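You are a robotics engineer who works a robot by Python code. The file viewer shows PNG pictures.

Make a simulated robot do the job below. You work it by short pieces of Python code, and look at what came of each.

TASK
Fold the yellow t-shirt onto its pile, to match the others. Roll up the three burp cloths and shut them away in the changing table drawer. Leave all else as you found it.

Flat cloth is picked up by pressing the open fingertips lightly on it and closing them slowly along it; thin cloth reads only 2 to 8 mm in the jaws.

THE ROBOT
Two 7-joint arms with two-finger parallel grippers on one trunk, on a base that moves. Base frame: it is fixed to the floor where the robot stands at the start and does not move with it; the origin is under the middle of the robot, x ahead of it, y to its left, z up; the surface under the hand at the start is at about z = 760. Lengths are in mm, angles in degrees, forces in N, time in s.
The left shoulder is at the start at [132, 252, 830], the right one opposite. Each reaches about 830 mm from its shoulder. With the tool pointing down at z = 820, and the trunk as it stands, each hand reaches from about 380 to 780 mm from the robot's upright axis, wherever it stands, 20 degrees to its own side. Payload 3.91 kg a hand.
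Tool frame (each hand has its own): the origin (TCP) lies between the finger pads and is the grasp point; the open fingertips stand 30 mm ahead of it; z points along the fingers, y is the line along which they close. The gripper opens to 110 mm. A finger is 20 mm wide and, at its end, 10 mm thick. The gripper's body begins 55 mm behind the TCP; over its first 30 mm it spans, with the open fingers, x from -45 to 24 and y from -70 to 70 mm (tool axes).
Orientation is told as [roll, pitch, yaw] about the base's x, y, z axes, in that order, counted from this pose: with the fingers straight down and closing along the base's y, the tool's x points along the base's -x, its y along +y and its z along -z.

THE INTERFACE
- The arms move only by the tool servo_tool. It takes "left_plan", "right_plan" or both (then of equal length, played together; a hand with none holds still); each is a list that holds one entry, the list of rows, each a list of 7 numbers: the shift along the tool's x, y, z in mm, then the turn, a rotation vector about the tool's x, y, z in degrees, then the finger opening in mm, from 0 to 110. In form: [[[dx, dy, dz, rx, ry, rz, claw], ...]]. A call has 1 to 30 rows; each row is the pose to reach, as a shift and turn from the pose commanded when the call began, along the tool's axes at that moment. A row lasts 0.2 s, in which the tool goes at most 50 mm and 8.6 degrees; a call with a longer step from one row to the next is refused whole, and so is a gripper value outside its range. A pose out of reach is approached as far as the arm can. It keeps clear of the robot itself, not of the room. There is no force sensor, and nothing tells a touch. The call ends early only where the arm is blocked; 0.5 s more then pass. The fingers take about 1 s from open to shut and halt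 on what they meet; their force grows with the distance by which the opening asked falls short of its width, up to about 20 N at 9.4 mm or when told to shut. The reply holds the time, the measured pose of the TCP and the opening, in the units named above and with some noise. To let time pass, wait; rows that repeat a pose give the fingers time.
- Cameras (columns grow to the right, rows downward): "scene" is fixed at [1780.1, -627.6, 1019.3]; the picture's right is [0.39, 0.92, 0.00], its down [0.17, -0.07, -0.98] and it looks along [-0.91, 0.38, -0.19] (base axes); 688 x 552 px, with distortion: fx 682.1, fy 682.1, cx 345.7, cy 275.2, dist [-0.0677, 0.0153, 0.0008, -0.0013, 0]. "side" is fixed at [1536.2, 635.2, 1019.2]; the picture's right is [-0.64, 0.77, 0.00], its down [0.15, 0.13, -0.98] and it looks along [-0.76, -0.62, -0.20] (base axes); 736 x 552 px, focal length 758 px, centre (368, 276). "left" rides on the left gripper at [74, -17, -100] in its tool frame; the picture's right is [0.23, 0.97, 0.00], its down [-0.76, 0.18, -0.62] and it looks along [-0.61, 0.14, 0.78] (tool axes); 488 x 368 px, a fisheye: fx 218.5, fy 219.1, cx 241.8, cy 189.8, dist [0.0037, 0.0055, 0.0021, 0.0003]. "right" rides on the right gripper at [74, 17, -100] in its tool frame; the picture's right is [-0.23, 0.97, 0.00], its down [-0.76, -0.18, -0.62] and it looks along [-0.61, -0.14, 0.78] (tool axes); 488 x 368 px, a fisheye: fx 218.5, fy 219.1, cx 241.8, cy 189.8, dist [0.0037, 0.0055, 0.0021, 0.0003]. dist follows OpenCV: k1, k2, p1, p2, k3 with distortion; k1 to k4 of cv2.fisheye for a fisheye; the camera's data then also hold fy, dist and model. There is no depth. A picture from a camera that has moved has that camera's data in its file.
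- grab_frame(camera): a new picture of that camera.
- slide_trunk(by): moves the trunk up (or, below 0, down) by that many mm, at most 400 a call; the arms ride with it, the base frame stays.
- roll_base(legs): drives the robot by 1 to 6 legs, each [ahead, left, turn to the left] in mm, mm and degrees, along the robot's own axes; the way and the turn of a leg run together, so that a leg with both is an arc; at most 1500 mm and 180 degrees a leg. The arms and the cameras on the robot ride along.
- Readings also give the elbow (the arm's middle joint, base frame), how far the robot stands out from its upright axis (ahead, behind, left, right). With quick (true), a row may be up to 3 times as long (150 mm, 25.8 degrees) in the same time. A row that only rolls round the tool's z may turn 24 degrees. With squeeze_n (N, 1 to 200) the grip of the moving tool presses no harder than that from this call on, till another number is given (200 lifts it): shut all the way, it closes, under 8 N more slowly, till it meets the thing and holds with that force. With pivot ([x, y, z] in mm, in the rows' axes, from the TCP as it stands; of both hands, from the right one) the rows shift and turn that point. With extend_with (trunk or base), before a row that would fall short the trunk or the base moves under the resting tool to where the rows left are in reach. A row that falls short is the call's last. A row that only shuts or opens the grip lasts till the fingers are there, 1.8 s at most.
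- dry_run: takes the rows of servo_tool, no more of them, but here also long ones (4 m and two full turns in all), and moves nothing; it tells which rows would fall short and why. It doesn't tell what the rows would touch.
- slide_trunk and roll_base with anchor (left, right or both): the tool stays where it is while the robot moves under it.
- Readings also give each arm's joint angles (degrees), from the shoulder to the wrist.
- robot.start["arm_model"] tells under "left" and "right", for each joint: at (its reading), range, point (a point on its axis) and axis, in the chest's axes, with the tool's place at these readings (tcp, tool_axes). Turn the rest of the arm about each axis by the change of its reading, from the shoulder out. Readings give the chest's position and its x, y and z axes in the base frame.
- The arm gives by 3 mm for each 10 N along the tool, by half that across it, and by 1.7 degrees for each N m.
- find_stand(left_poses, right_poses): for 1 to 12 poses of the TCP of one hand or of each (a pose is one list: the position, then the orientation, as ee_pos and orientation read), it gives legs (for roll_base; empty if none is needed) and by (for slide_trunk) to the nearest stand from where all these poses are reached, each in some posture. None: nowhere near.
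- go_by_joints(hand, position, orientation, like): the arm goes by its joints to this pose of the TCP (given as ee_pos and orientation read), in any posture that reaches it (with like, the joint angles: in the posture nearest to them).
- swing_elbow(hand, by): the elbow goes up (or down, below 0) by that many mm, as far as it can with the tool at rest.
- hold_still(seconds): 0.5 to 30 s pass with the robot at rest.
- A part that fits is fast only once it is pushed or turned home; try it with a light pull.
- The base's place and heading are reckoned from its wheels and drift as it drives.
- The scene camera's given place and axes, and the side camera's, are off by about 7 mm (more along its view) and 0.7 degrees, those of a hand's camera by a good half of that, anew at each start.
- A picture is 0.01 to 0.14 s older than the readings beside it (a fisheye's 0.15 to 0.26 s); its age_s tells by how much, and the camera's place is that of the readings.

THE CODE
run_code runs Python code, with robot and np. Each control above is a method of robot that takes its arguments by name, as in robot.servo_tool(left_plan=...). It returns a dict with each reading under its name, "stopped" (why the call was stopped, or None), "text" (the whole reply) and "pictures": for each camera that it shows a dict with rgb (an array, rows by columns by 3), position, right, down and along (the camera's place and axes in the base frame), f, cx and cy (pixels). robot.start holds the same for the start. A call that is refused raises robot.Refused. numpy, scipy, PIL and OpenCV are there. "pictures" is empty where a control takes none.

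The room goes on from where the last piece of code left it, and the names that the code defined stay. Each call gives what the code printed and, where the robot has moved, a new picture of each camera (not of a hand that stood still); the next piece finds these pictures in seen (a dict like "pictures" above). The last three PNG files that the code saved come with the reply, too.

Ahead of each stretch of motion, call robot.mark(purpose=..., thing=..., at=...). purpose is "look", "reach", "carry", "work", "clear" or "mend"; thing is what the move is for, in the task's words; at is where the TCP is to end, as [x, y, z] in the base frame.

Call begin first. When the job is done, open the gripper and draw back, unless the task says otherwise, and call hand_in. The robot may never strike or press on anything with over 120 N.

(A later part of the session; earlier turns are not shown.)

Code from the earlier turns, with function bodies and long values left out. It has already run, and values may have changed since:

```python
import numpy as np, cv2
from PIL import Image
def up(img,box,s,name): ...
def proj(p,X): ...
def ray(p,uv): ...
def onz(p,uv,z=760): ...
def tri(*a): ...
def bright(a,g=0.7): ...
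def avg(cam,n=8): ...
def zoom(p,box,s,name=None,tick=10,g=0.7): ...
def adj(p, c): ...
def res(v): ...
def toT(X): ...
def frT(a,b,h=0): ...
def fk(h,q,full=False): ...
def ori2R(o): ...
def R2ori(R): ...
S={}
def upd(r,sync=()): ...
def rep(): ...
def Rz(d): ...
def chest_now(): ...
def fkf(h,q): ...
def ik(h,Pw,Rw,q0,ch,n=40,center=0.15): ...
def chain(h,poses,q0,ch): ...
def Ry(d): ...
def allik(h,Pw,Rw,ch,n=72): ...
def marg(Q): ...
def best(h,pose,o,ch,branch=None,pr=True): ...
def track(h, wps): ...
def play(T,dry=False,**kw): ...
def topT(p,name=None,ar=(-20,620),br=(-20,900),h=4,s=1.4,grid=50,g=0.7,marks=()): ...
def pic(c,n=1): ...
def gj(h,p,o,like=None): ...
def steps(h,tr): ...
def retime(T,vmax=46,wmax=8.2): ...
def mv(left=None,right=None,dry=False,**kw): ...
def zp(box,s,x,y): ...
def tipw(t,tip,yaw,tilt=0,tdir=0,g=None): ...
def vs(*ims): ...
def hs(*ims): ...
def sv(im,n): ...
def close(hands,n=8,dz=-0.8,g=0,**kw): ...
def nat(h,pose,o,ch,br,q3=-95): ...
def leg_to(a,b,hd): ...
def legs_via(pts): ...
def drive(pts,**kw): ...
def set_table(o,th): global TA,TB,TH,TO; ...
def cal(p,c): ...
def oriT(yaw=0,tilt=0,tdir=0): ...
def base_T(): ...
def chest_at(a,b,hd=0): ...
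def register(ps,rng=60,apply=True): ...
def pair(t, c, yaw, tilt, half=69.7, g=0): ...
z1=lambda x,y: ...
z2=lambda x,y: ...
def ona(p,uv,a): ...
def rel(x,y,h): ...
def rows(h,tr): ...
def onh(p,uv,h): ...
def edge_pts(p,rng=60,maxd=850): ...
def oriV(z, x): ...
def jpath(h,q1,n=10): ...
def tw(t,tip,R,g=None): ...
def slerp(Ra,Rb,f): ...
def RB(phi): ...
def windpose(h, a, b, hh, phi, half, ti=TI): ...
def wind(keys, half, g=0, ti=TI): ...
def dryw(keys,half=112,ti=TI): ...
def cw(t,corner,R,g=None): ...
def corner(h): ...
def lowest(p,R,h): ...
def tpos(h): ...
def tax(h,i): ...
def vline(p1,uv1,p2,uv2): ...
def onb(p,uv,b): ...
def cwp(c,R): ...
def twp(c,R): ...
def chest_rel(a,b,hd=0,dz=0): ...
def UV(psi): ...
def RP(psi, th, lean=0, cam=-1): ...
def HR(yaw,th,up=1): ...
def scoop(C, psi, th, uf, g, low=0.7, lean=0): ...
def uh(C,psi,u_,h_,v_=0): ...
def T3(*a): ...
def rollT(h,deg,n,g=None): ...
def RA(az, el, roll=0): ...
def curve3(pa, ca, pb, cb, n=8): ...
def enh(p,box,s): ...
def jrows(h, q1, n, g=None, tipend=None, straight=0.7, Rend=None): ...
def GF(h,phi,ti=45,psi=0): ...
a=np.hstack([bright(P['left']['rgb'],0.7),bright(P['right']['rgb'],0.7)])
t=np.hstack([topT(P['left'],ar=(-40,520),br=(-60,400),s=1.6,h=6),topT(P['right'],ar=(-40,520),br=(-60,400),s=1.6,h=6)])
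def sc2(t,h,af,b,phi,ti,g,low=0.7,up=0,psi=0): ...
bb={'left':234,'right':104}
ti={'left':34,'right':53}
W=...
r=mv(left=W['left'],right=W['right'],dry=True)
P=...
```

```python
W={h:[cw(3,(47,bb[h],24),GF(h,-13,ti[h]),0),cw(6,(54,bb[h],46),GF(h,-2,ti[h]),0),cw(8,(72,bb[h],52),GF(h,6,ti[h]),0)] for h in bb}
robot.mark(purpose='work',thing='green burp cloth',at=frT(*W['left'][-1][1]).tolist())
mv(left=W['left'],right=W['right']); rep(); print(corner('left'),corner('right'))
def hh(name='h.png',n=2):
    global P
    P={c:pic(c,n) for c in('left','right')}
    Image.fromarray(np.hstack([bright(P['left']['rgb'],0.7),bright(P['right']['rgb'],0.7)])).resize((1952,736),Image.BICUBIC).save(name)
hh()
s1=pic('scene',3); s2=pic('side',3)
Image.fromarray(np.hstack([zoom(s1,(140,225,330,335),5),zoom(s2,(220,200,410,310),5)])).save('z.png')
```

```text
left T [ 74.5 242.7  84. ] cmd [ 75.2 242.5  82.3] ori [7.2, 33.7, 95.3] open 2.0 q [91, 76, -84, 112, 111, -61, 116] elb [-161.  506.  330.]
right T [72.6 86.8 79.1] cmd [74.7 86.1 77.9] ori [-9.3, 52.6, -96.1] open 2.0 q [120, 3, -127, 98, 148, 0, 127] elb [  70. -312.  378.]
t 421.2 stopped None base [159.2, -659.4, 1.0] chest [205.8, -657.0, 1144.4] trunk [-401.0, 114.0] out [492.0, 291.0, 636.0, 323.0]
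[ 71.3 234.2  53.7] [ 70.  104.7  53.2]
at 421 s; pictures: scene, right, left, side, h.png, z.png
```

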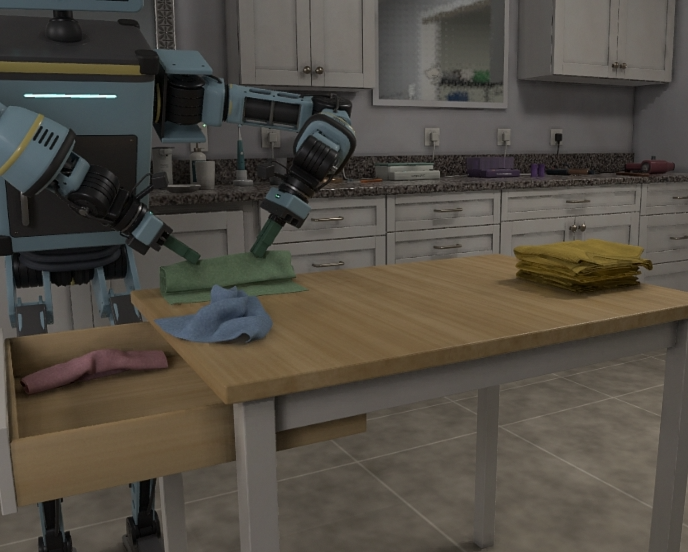

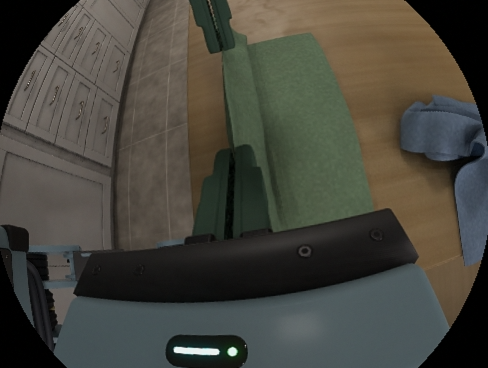

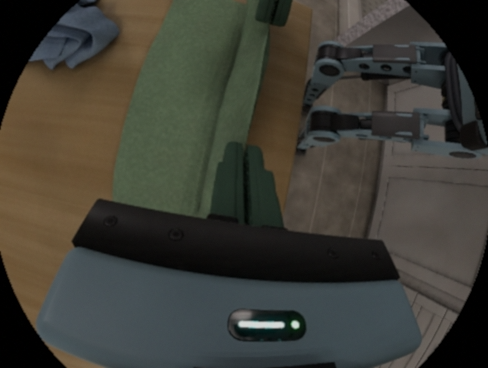

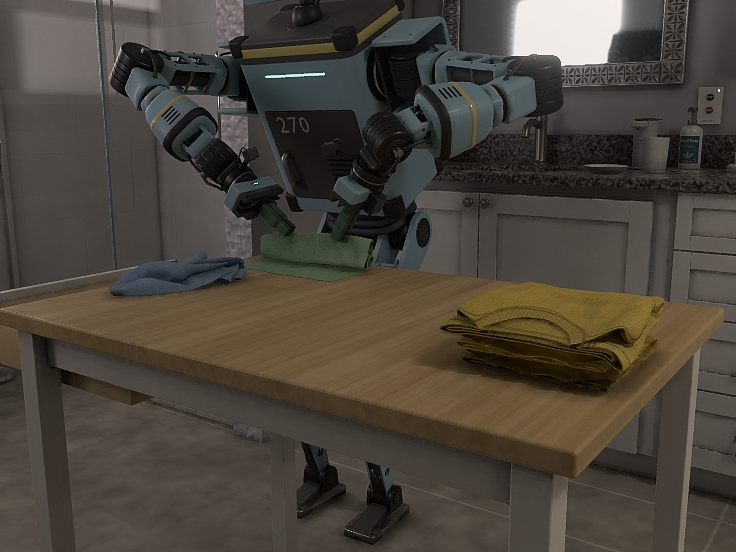

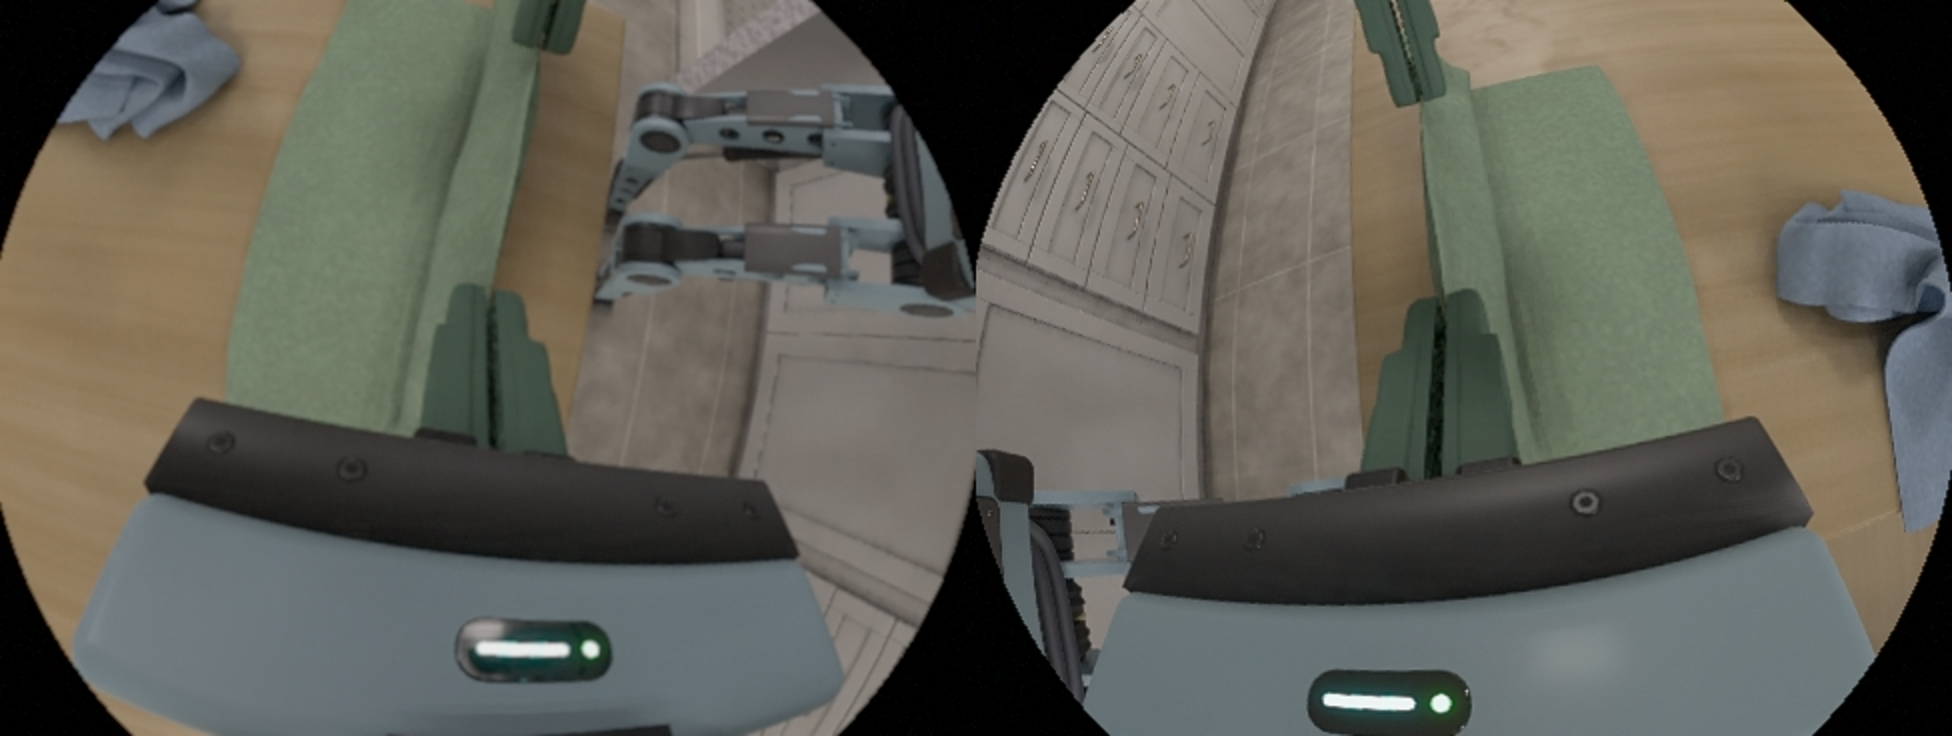

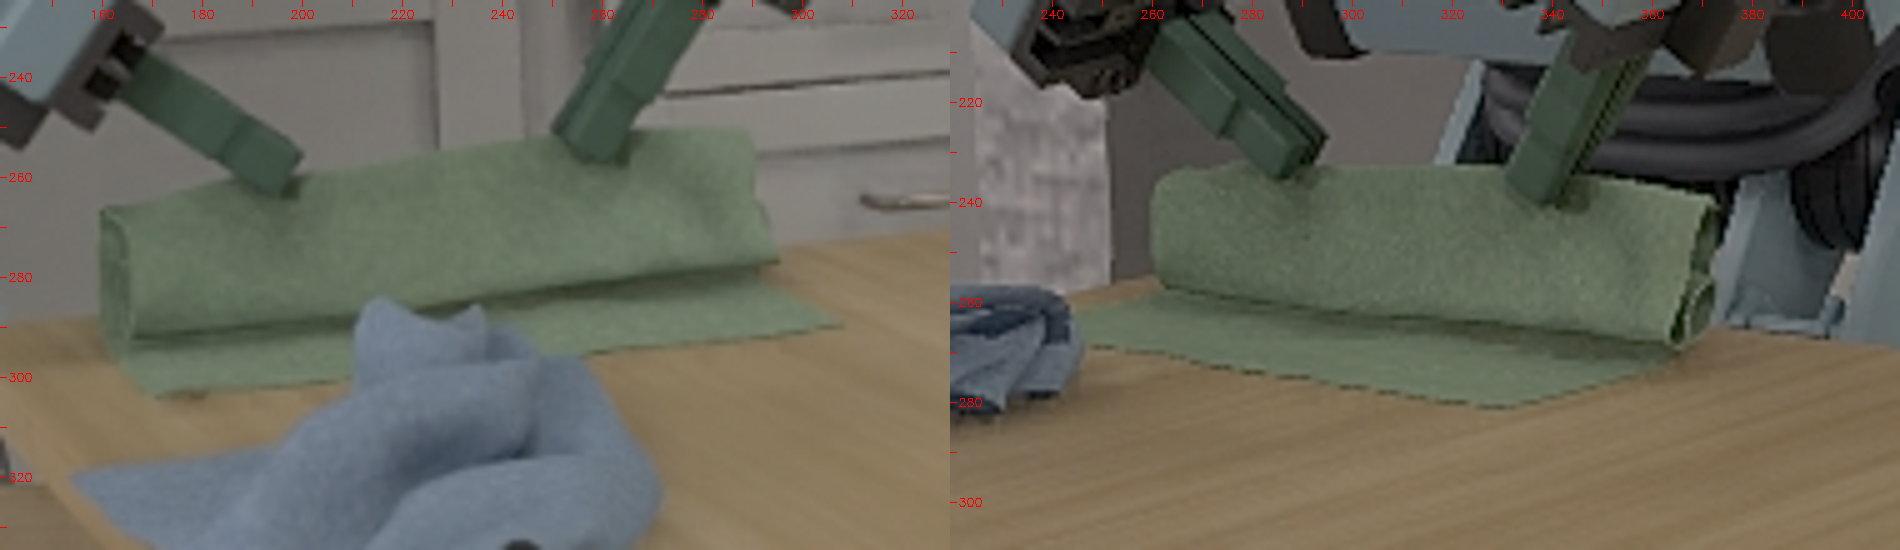

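```python
W={h:[cw(3,(102,bb[h],48),GF(h,14,ti[h]),0),cw(6,(124,bb[h],30),GF(h,21,ti[h]),0),cw(8,(133,bb[h],15),GF(h,23,ti[h]),0)] for h in bb}
robot.mark(purpose='work',thing='green burp cloth',at=frT(*W['left'][-1][1]).tolist())
mv(left=W['left'],right=W['right'])
s1=pic('scene',2); s2=pic('side',2); A=np.hstack([zoom(s1,(140,225,330,335),5),zoom(s2,(220,200,410,310),5)])
W={h:[cw(2,(134,bb[h],17),GF(h,23,ti[h]),12),cw(4,(131,bb[h],32),GF(h,17,ti[h]),18),cw(7,(108,bb[h],48),GF(h,0,ti[h]),30),cw(9,(92,bb[h],44),GF(h,-10,ti[h]),36)] for h in bb}
robot.mark(purpose='reach',thing='green burp cloth',at=frT(*W['left'][-1][1]).tolist())
mv(left=W['left'],right=W['right']); rep(); print(corner('left'),corner('right'))
hh()
s1=pic('scene',3); s2=pic('side',3)
Image.fromarray(np.vstack([A,np.hstack([zoom(s1,(140,225,330,335),5),zoom(s2,(220,200,410,310),5)])])).save('z.png')
Image.fromarray(np.hstack([topT(P[c],ar=(0,300),br=(-20,360),s=2.4,h=8) for c in('left','right')])).save('t.png')
```

```text
left T [ 86.9 242.3  74.7] cmd [ 86.7 242.5  74. ] ori [-12.1, 33.6, 84.5] open 35.6 q [85, 80, -83, 117, 102, -45, 111] elb [-183.  510.  338.]
right T [85.7 86.5 69.3] cmd [87.5 86.1 69.6] ori [16.8, 51.9, -75.4] open 36.0 q [129, -8, -141, 100, 136, 21, 140] elb [  65. -255.  425.]
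t 426.0 stopped None base [159.1, -659.4, 1.0] chest [205.3, -658.2, 1146.8] trunk [-401.0, 114.0] out [476.0, 290.0, 642.0, 314.0]
[ 92.2 233.7  44.7] [ 90.3 104.5  43.7]
at 426 s; pictures: scene, right, left, side, h.png, z.png, t.png
```

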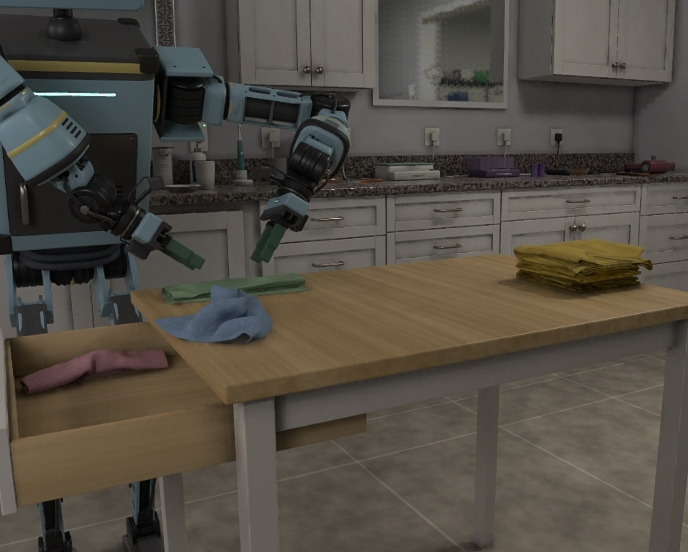

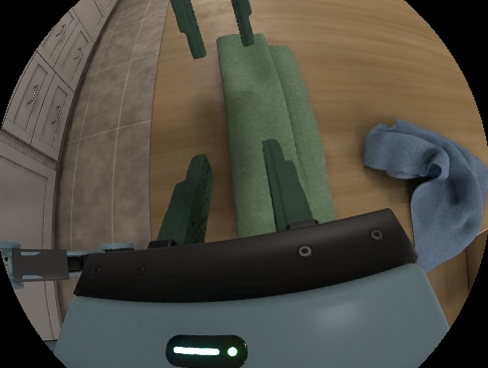

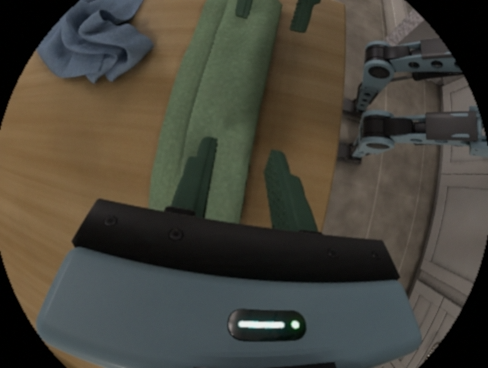

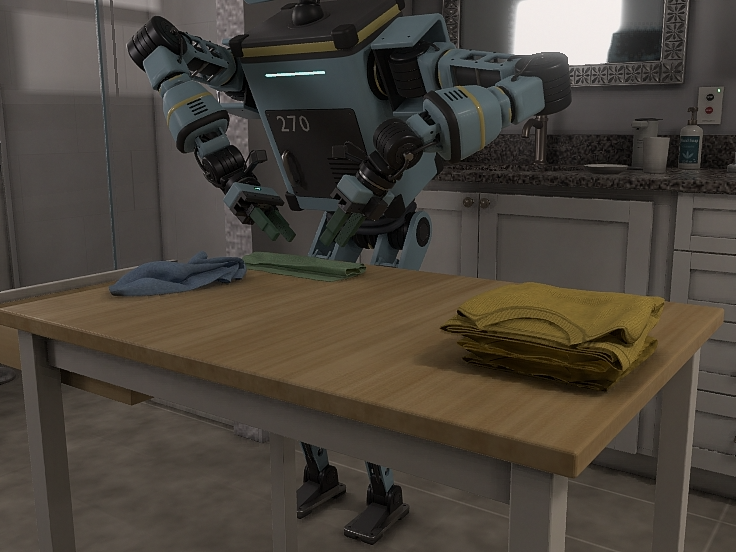

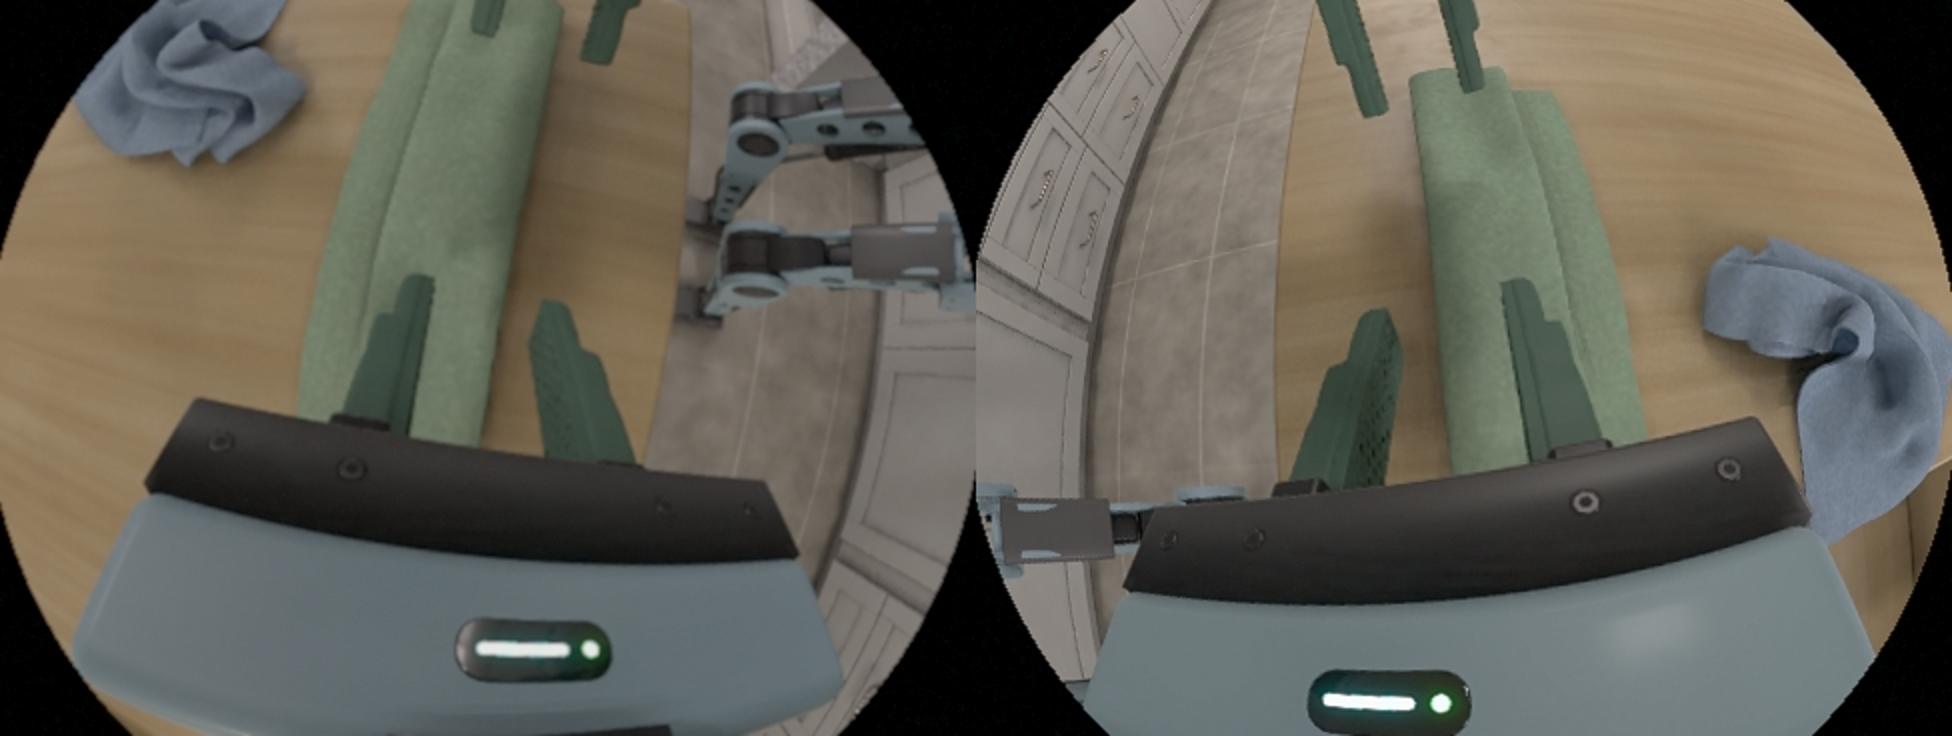

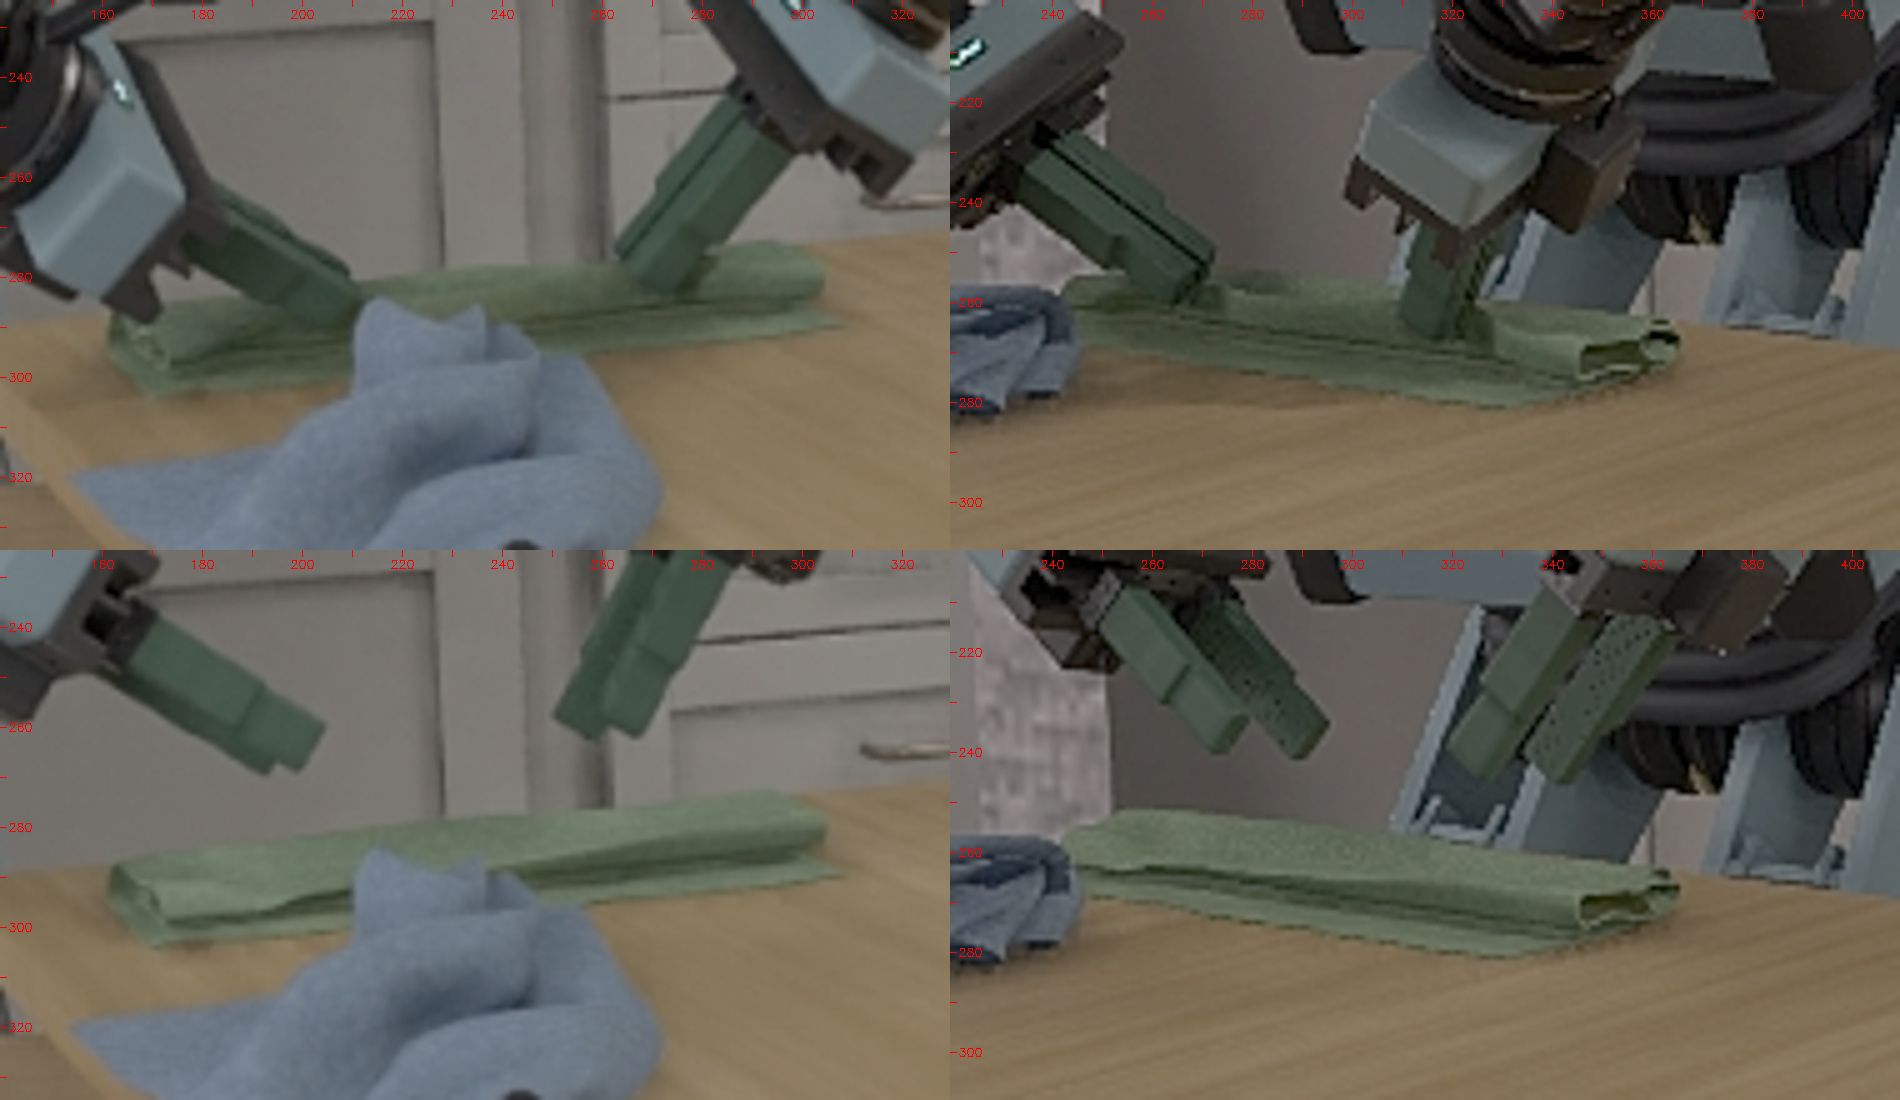

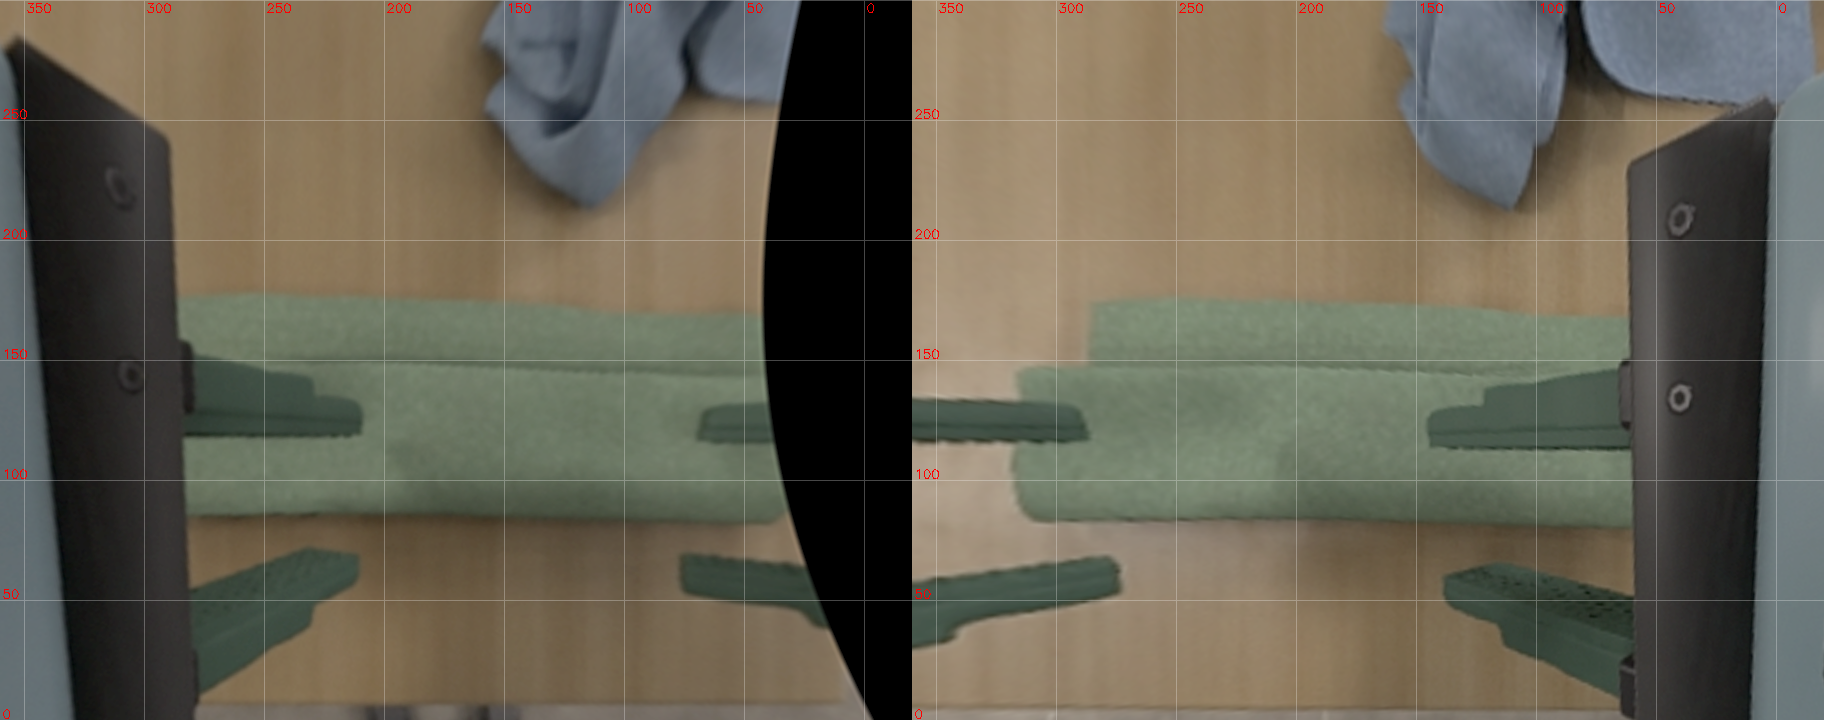

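```python
af={'left':107,'right':104}; ti={'left':32,'right':48}
W={h:[sc2(3,h,af[h],bb[h],-20,ti[h],36,up=6),sc2(4,h,af[h],bb[h],-20,ti[h],35,up=1),sc2(6,h,af[h],bb[h],-20,ti[h],26),sc2(8,h,af[h],bb[h],-20,ti[h],16),sc2(10,h,af[h],bb[h],-20,ti[h],8,low=1.0),sc2(11,h,af[h],bb[h],-20,ti[h],5,low=1.2)[:3]+(0,)] for h in bb}
W2={h:[cw(3,(88,bb[h],24),GF(h,-13,ti[h]),0),cw(6,(92,bb[h],46),GF(h,-2,ti[h]),0),cw(8,(108,bb[h],52),GF(h,6,ti[h]),0)] for h in bb}
r=mv(**{h:W[h]+[(w[0]+11,)+w[1:] for w in W2[h]] for h in bb},dry=True)
if 'every' in r['text']:
    robot.mark(purpose='reach',thing='green burp cloth',at=frT(*W['left'][-1][1]).tolist())
    mv(**W); rep(); print(corner('left'),corner('right'))
    if min(S['left_opening'] if 'left_opening' in S else 9,S['right_opening'] if 'right_opening' in S else 9)>1.2:
        pass
    print([k for k in S])
    hh()
```

```text
left rows 19 max step 11.8 mm 4.5 deg
right rows 19 max step 11.7 mm 4.7 deg
every row is in reach
left T [ 92.8 241.4  35.2] cmd [ 94.1 241.4  34.4] ori [-23.1, 30.0, 79.2] open 5.6 q [80, 79, -85, 117, 90, -32, 112] elb [-180.  508.  324.]
right T [89.9 89.1 33.1] cmd [92.2 88.4 31.3] ori [29.4, 44.3, -67.2] open 5.1 q [125, -11, -142, 98, 159, 27, 110] elb [  60. -234.  402.]
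t 429.1 stopped None base [159.1, -659.4, 1.0] chest [205.1, -657.8, 1147.1] trunk [-401.0, 114.0] out [464.0, 291.0, 640.0, 317.0]
[103.3 233.9   6.3] [ 99.5 104.9   7.4]
['stopped', 'time', 'left_ee_pos', 'left_orientation', 'left_opening', 'left_joint angles', 'left_elbow', 'right_ee_pos', 'right_orientation', 'right_opening', 'right_joint angles', 'right_elbow', 'trunk travel left (down, up)', 'robot x, y, heading', 'stands out', 'chest position', 'chest axes', 'arm_model', "left joints allow a turn about the tool's z of", "right joints allow a turn about the tool's z of", 'stopped in leg 1', 'cut short', 'left hand out of reach, approached as far as the arm can']
at 429 s; pictures: scene, right, left, side, h.png
```

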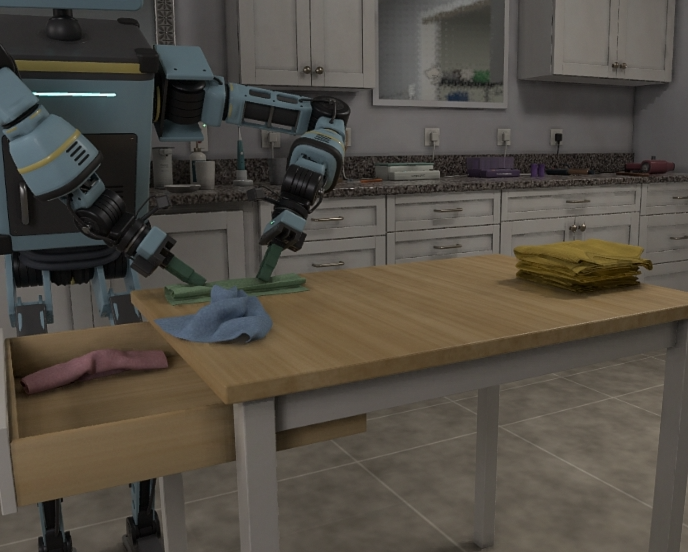

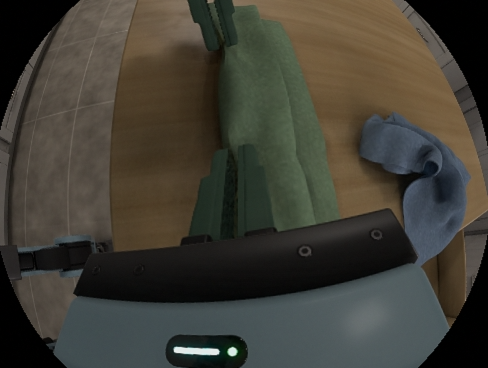

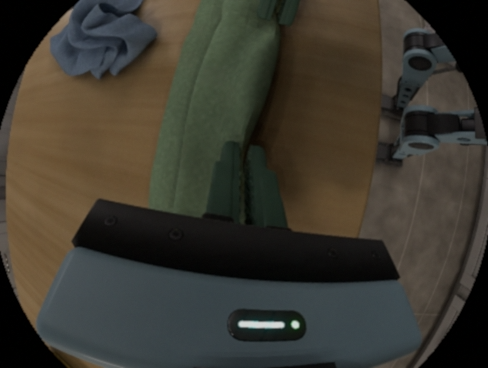

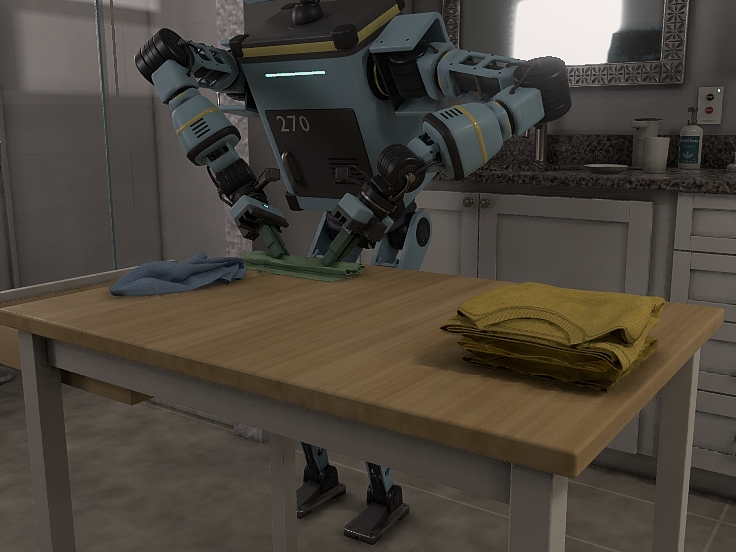

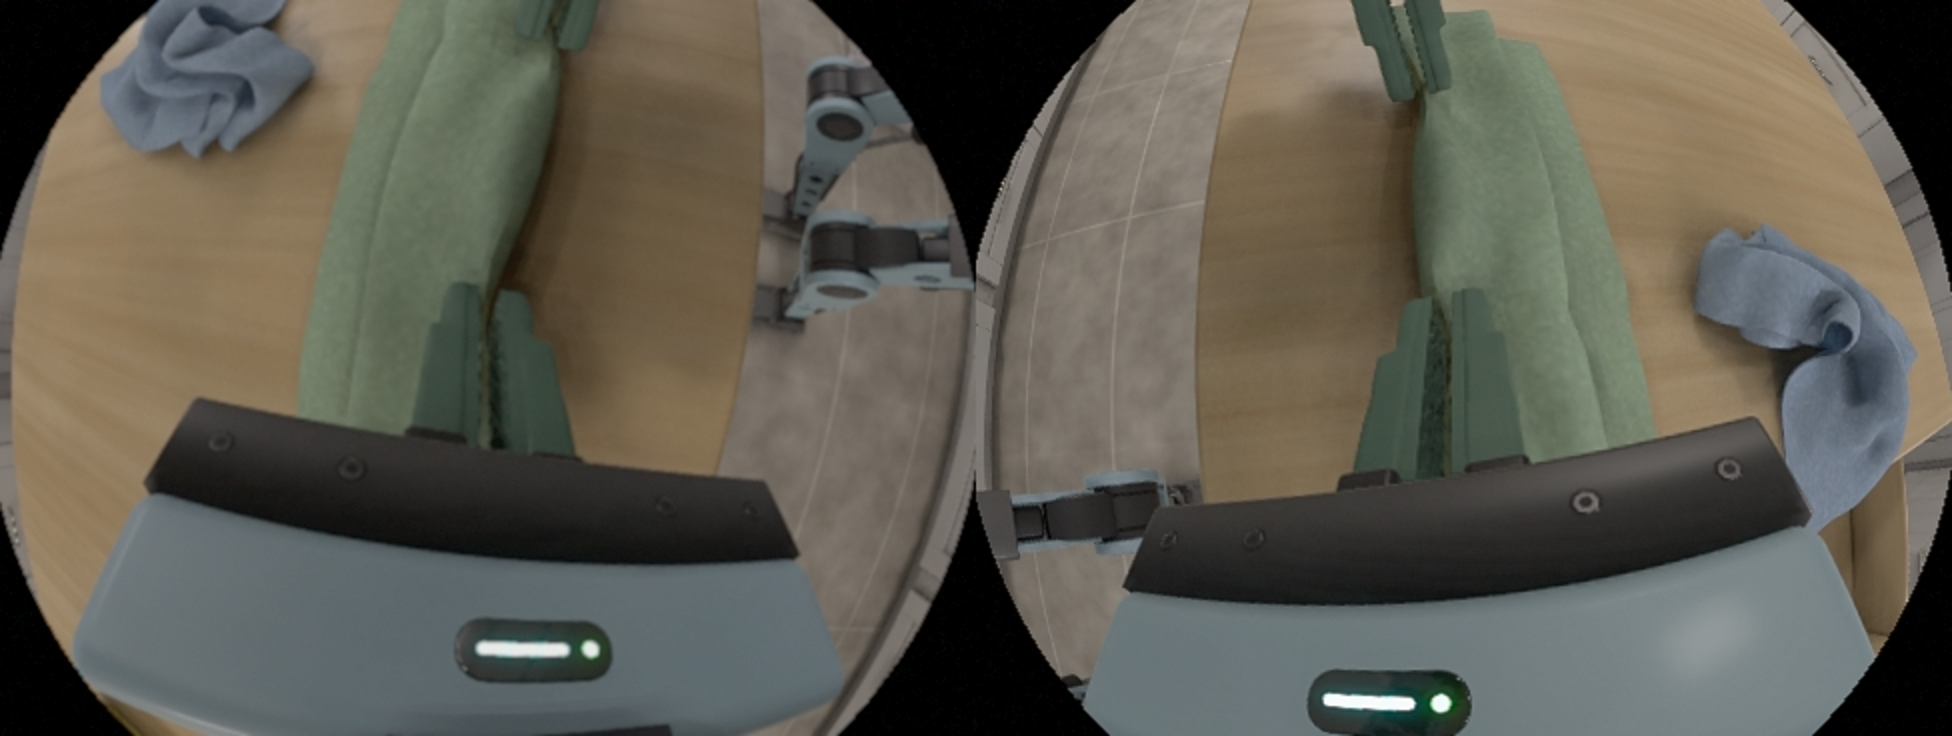

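```python
W2={h:[cw(3,(90,bb[h],22),GF(h,-13,ti[h]),0),cw(6,(96,bb[h],42),GF(h,-2,ti[h]),0),cw(8,(114,bb[h],48),GF(h,6,ti[h]),0),cw(11,(142,bb[h],44),GF(h,14,ti[h]),0),cw(14,(162,bb[h],28),GF(h,20,ti[h]),0),cw(16,(169,bb[h],16),GF(h,22,ti[h]),0)] for h in bb}
robot.mark(purpose='work',thing='green burp cloth',at=frT(*W2['left'][-1][1]).tolist())
mv(**W2); rep(); print(corner('left'),corner('right'))
hh()
s1=pic('scene',3); s2=pic('side',3)
Image.fromarray(np.hstack([zoom(s1,(140,225,330,335),5),zoom(s2,(200,200,390,310),5)])).save('z.png')
```

```text
left T [179.3 241.5  45.4] cmd [180.5 241.4  44.5] ori [25.8, 29.4, 104.3] open 4.8 q [93, 50, -84, 71, 118, -83, 110] elb [-41. 424. 287.]
right T [178.3  89.2  42. ] cmd [179.3  88.4  41.5] ori [-30.9, 43.9, -111.2] open 3.3 q [100, 0, -104, 56, 139, -45, 127] elb [  55. -286.  273.]
t 432.7 stopped None base [159.2, -659.4, 1.0] chest [205.6, -659.1, 1146.0] trunk [-401.0, 114.0] out [615.0, 291.0, 555.0, 311.0]
[167.6 234.1  17. ] [168.1 104.9  16.5]
at 433 s; pictures: scene, right, left, side, h.png, z.png
```

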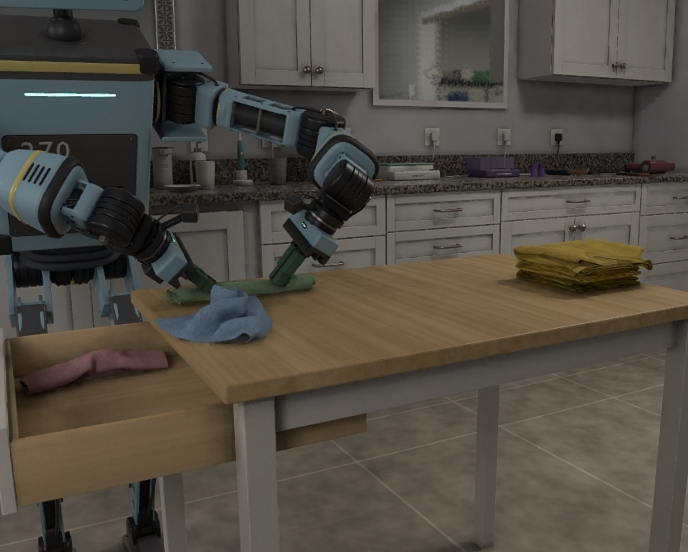

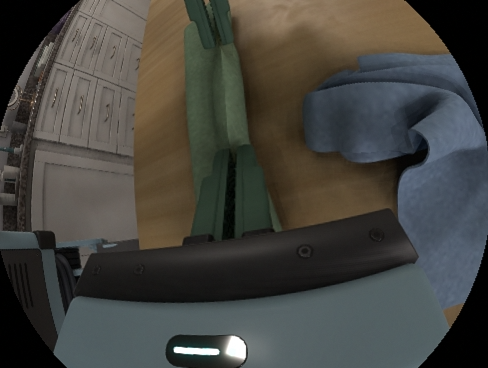

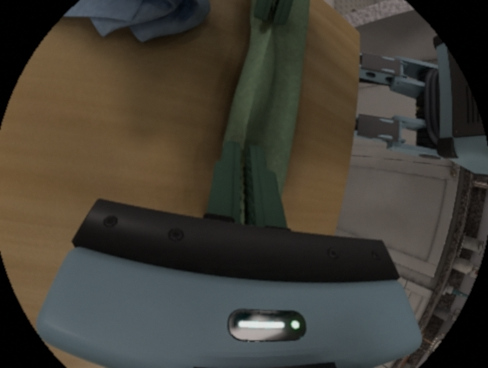

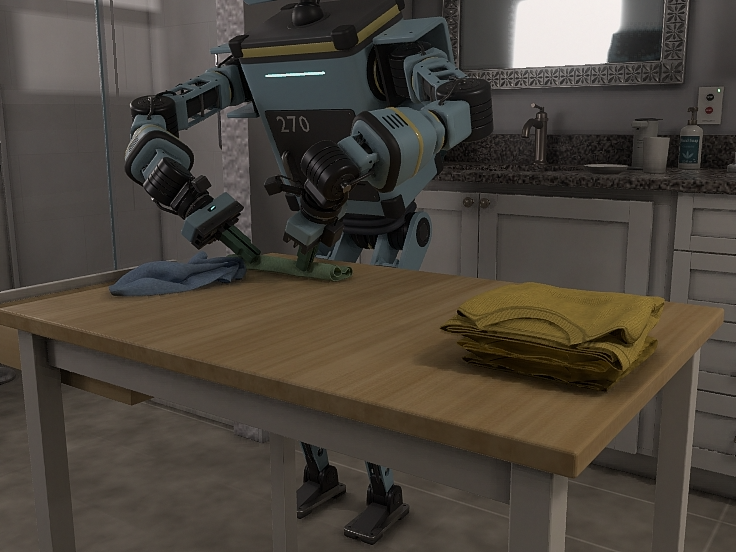

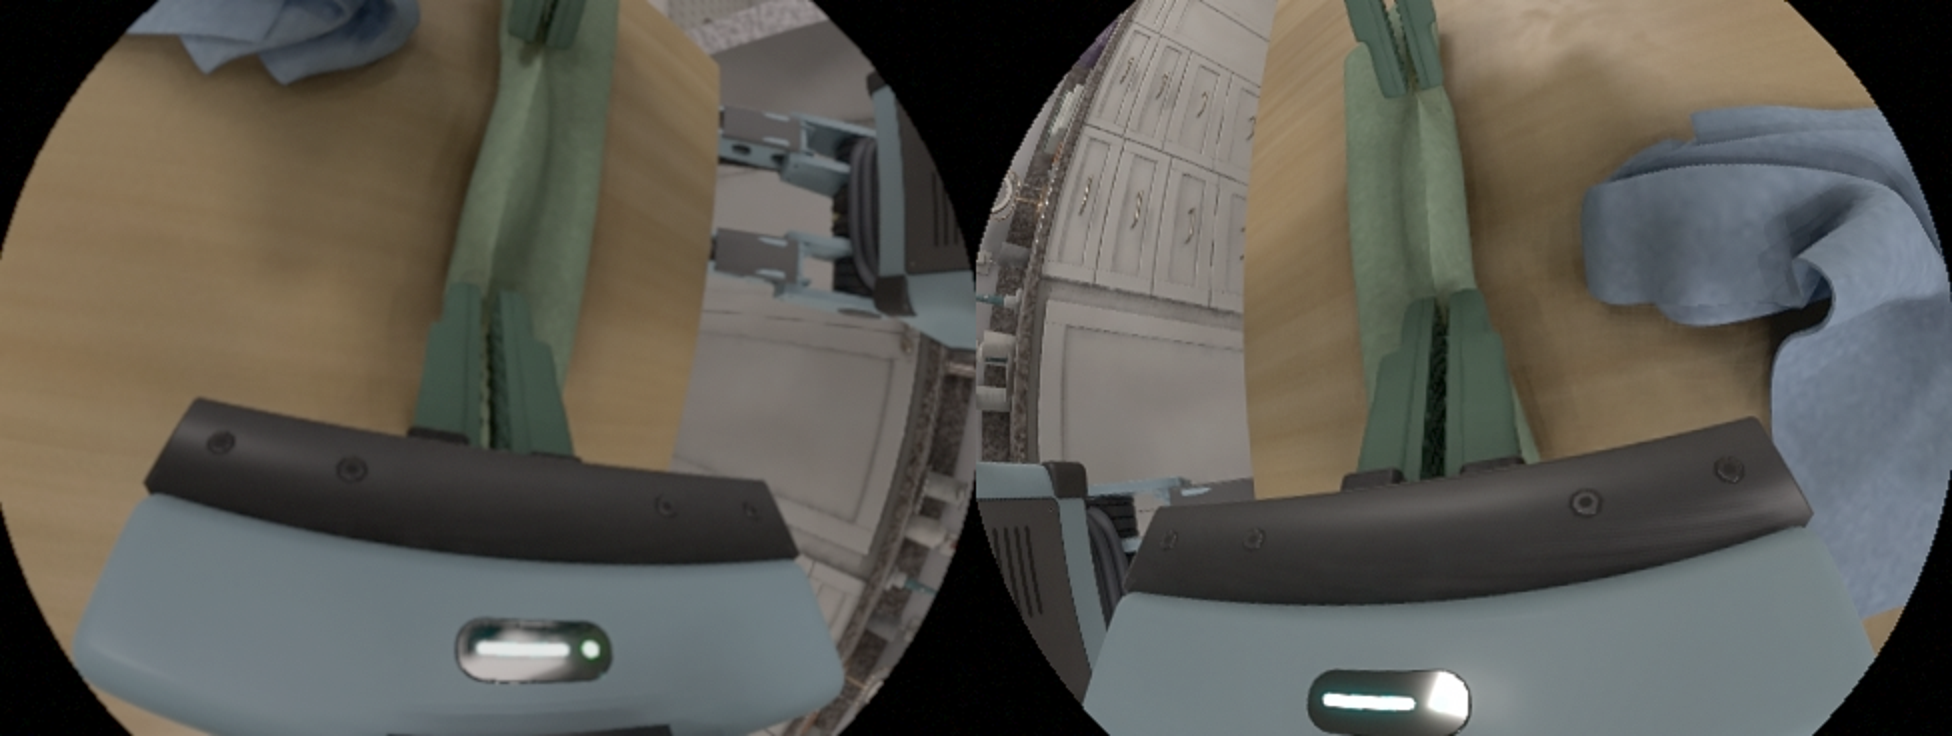

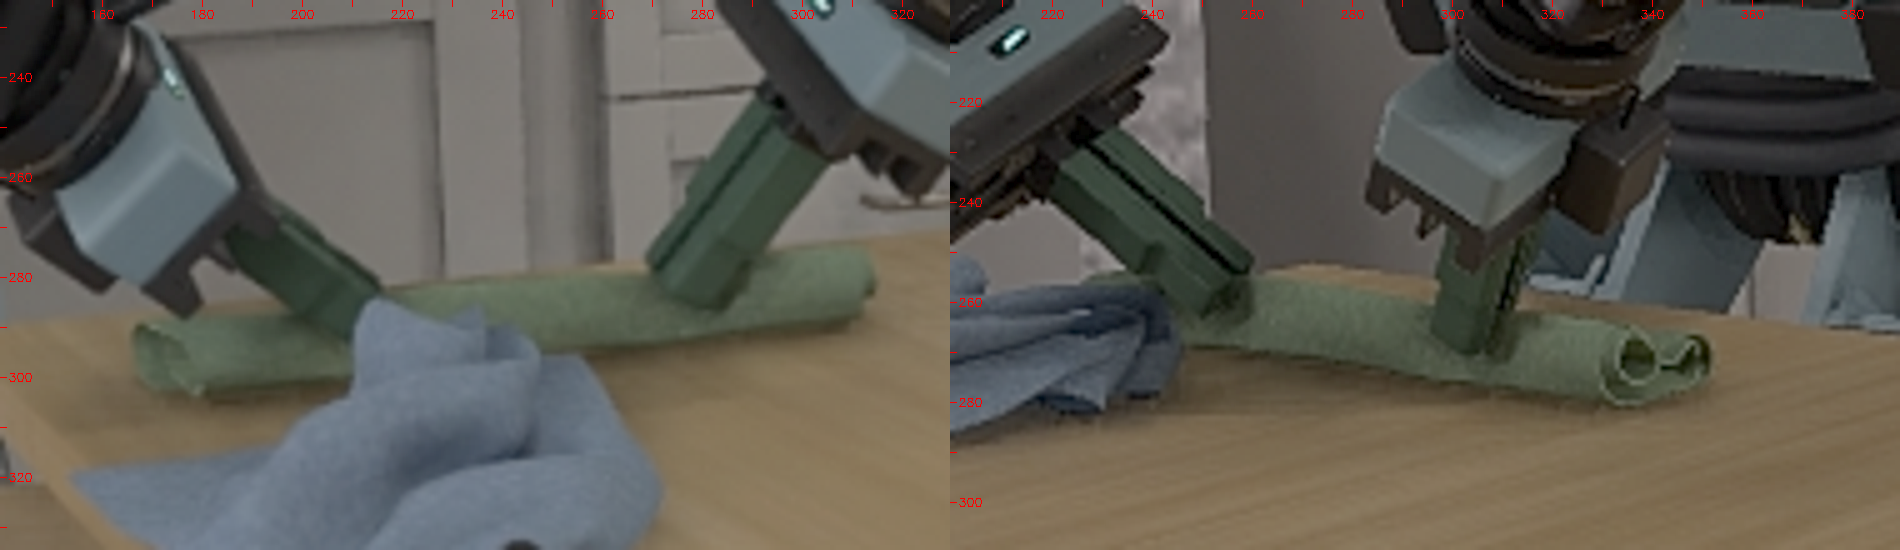

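```python
Image.fromarray(np.hstack([topT(P[c],ar=(50,350),br=(-20,360),s=2.4,h=12) for c in('left','right')])).save('t.png')
```

```text
at 433 s; pictures: t.png
```

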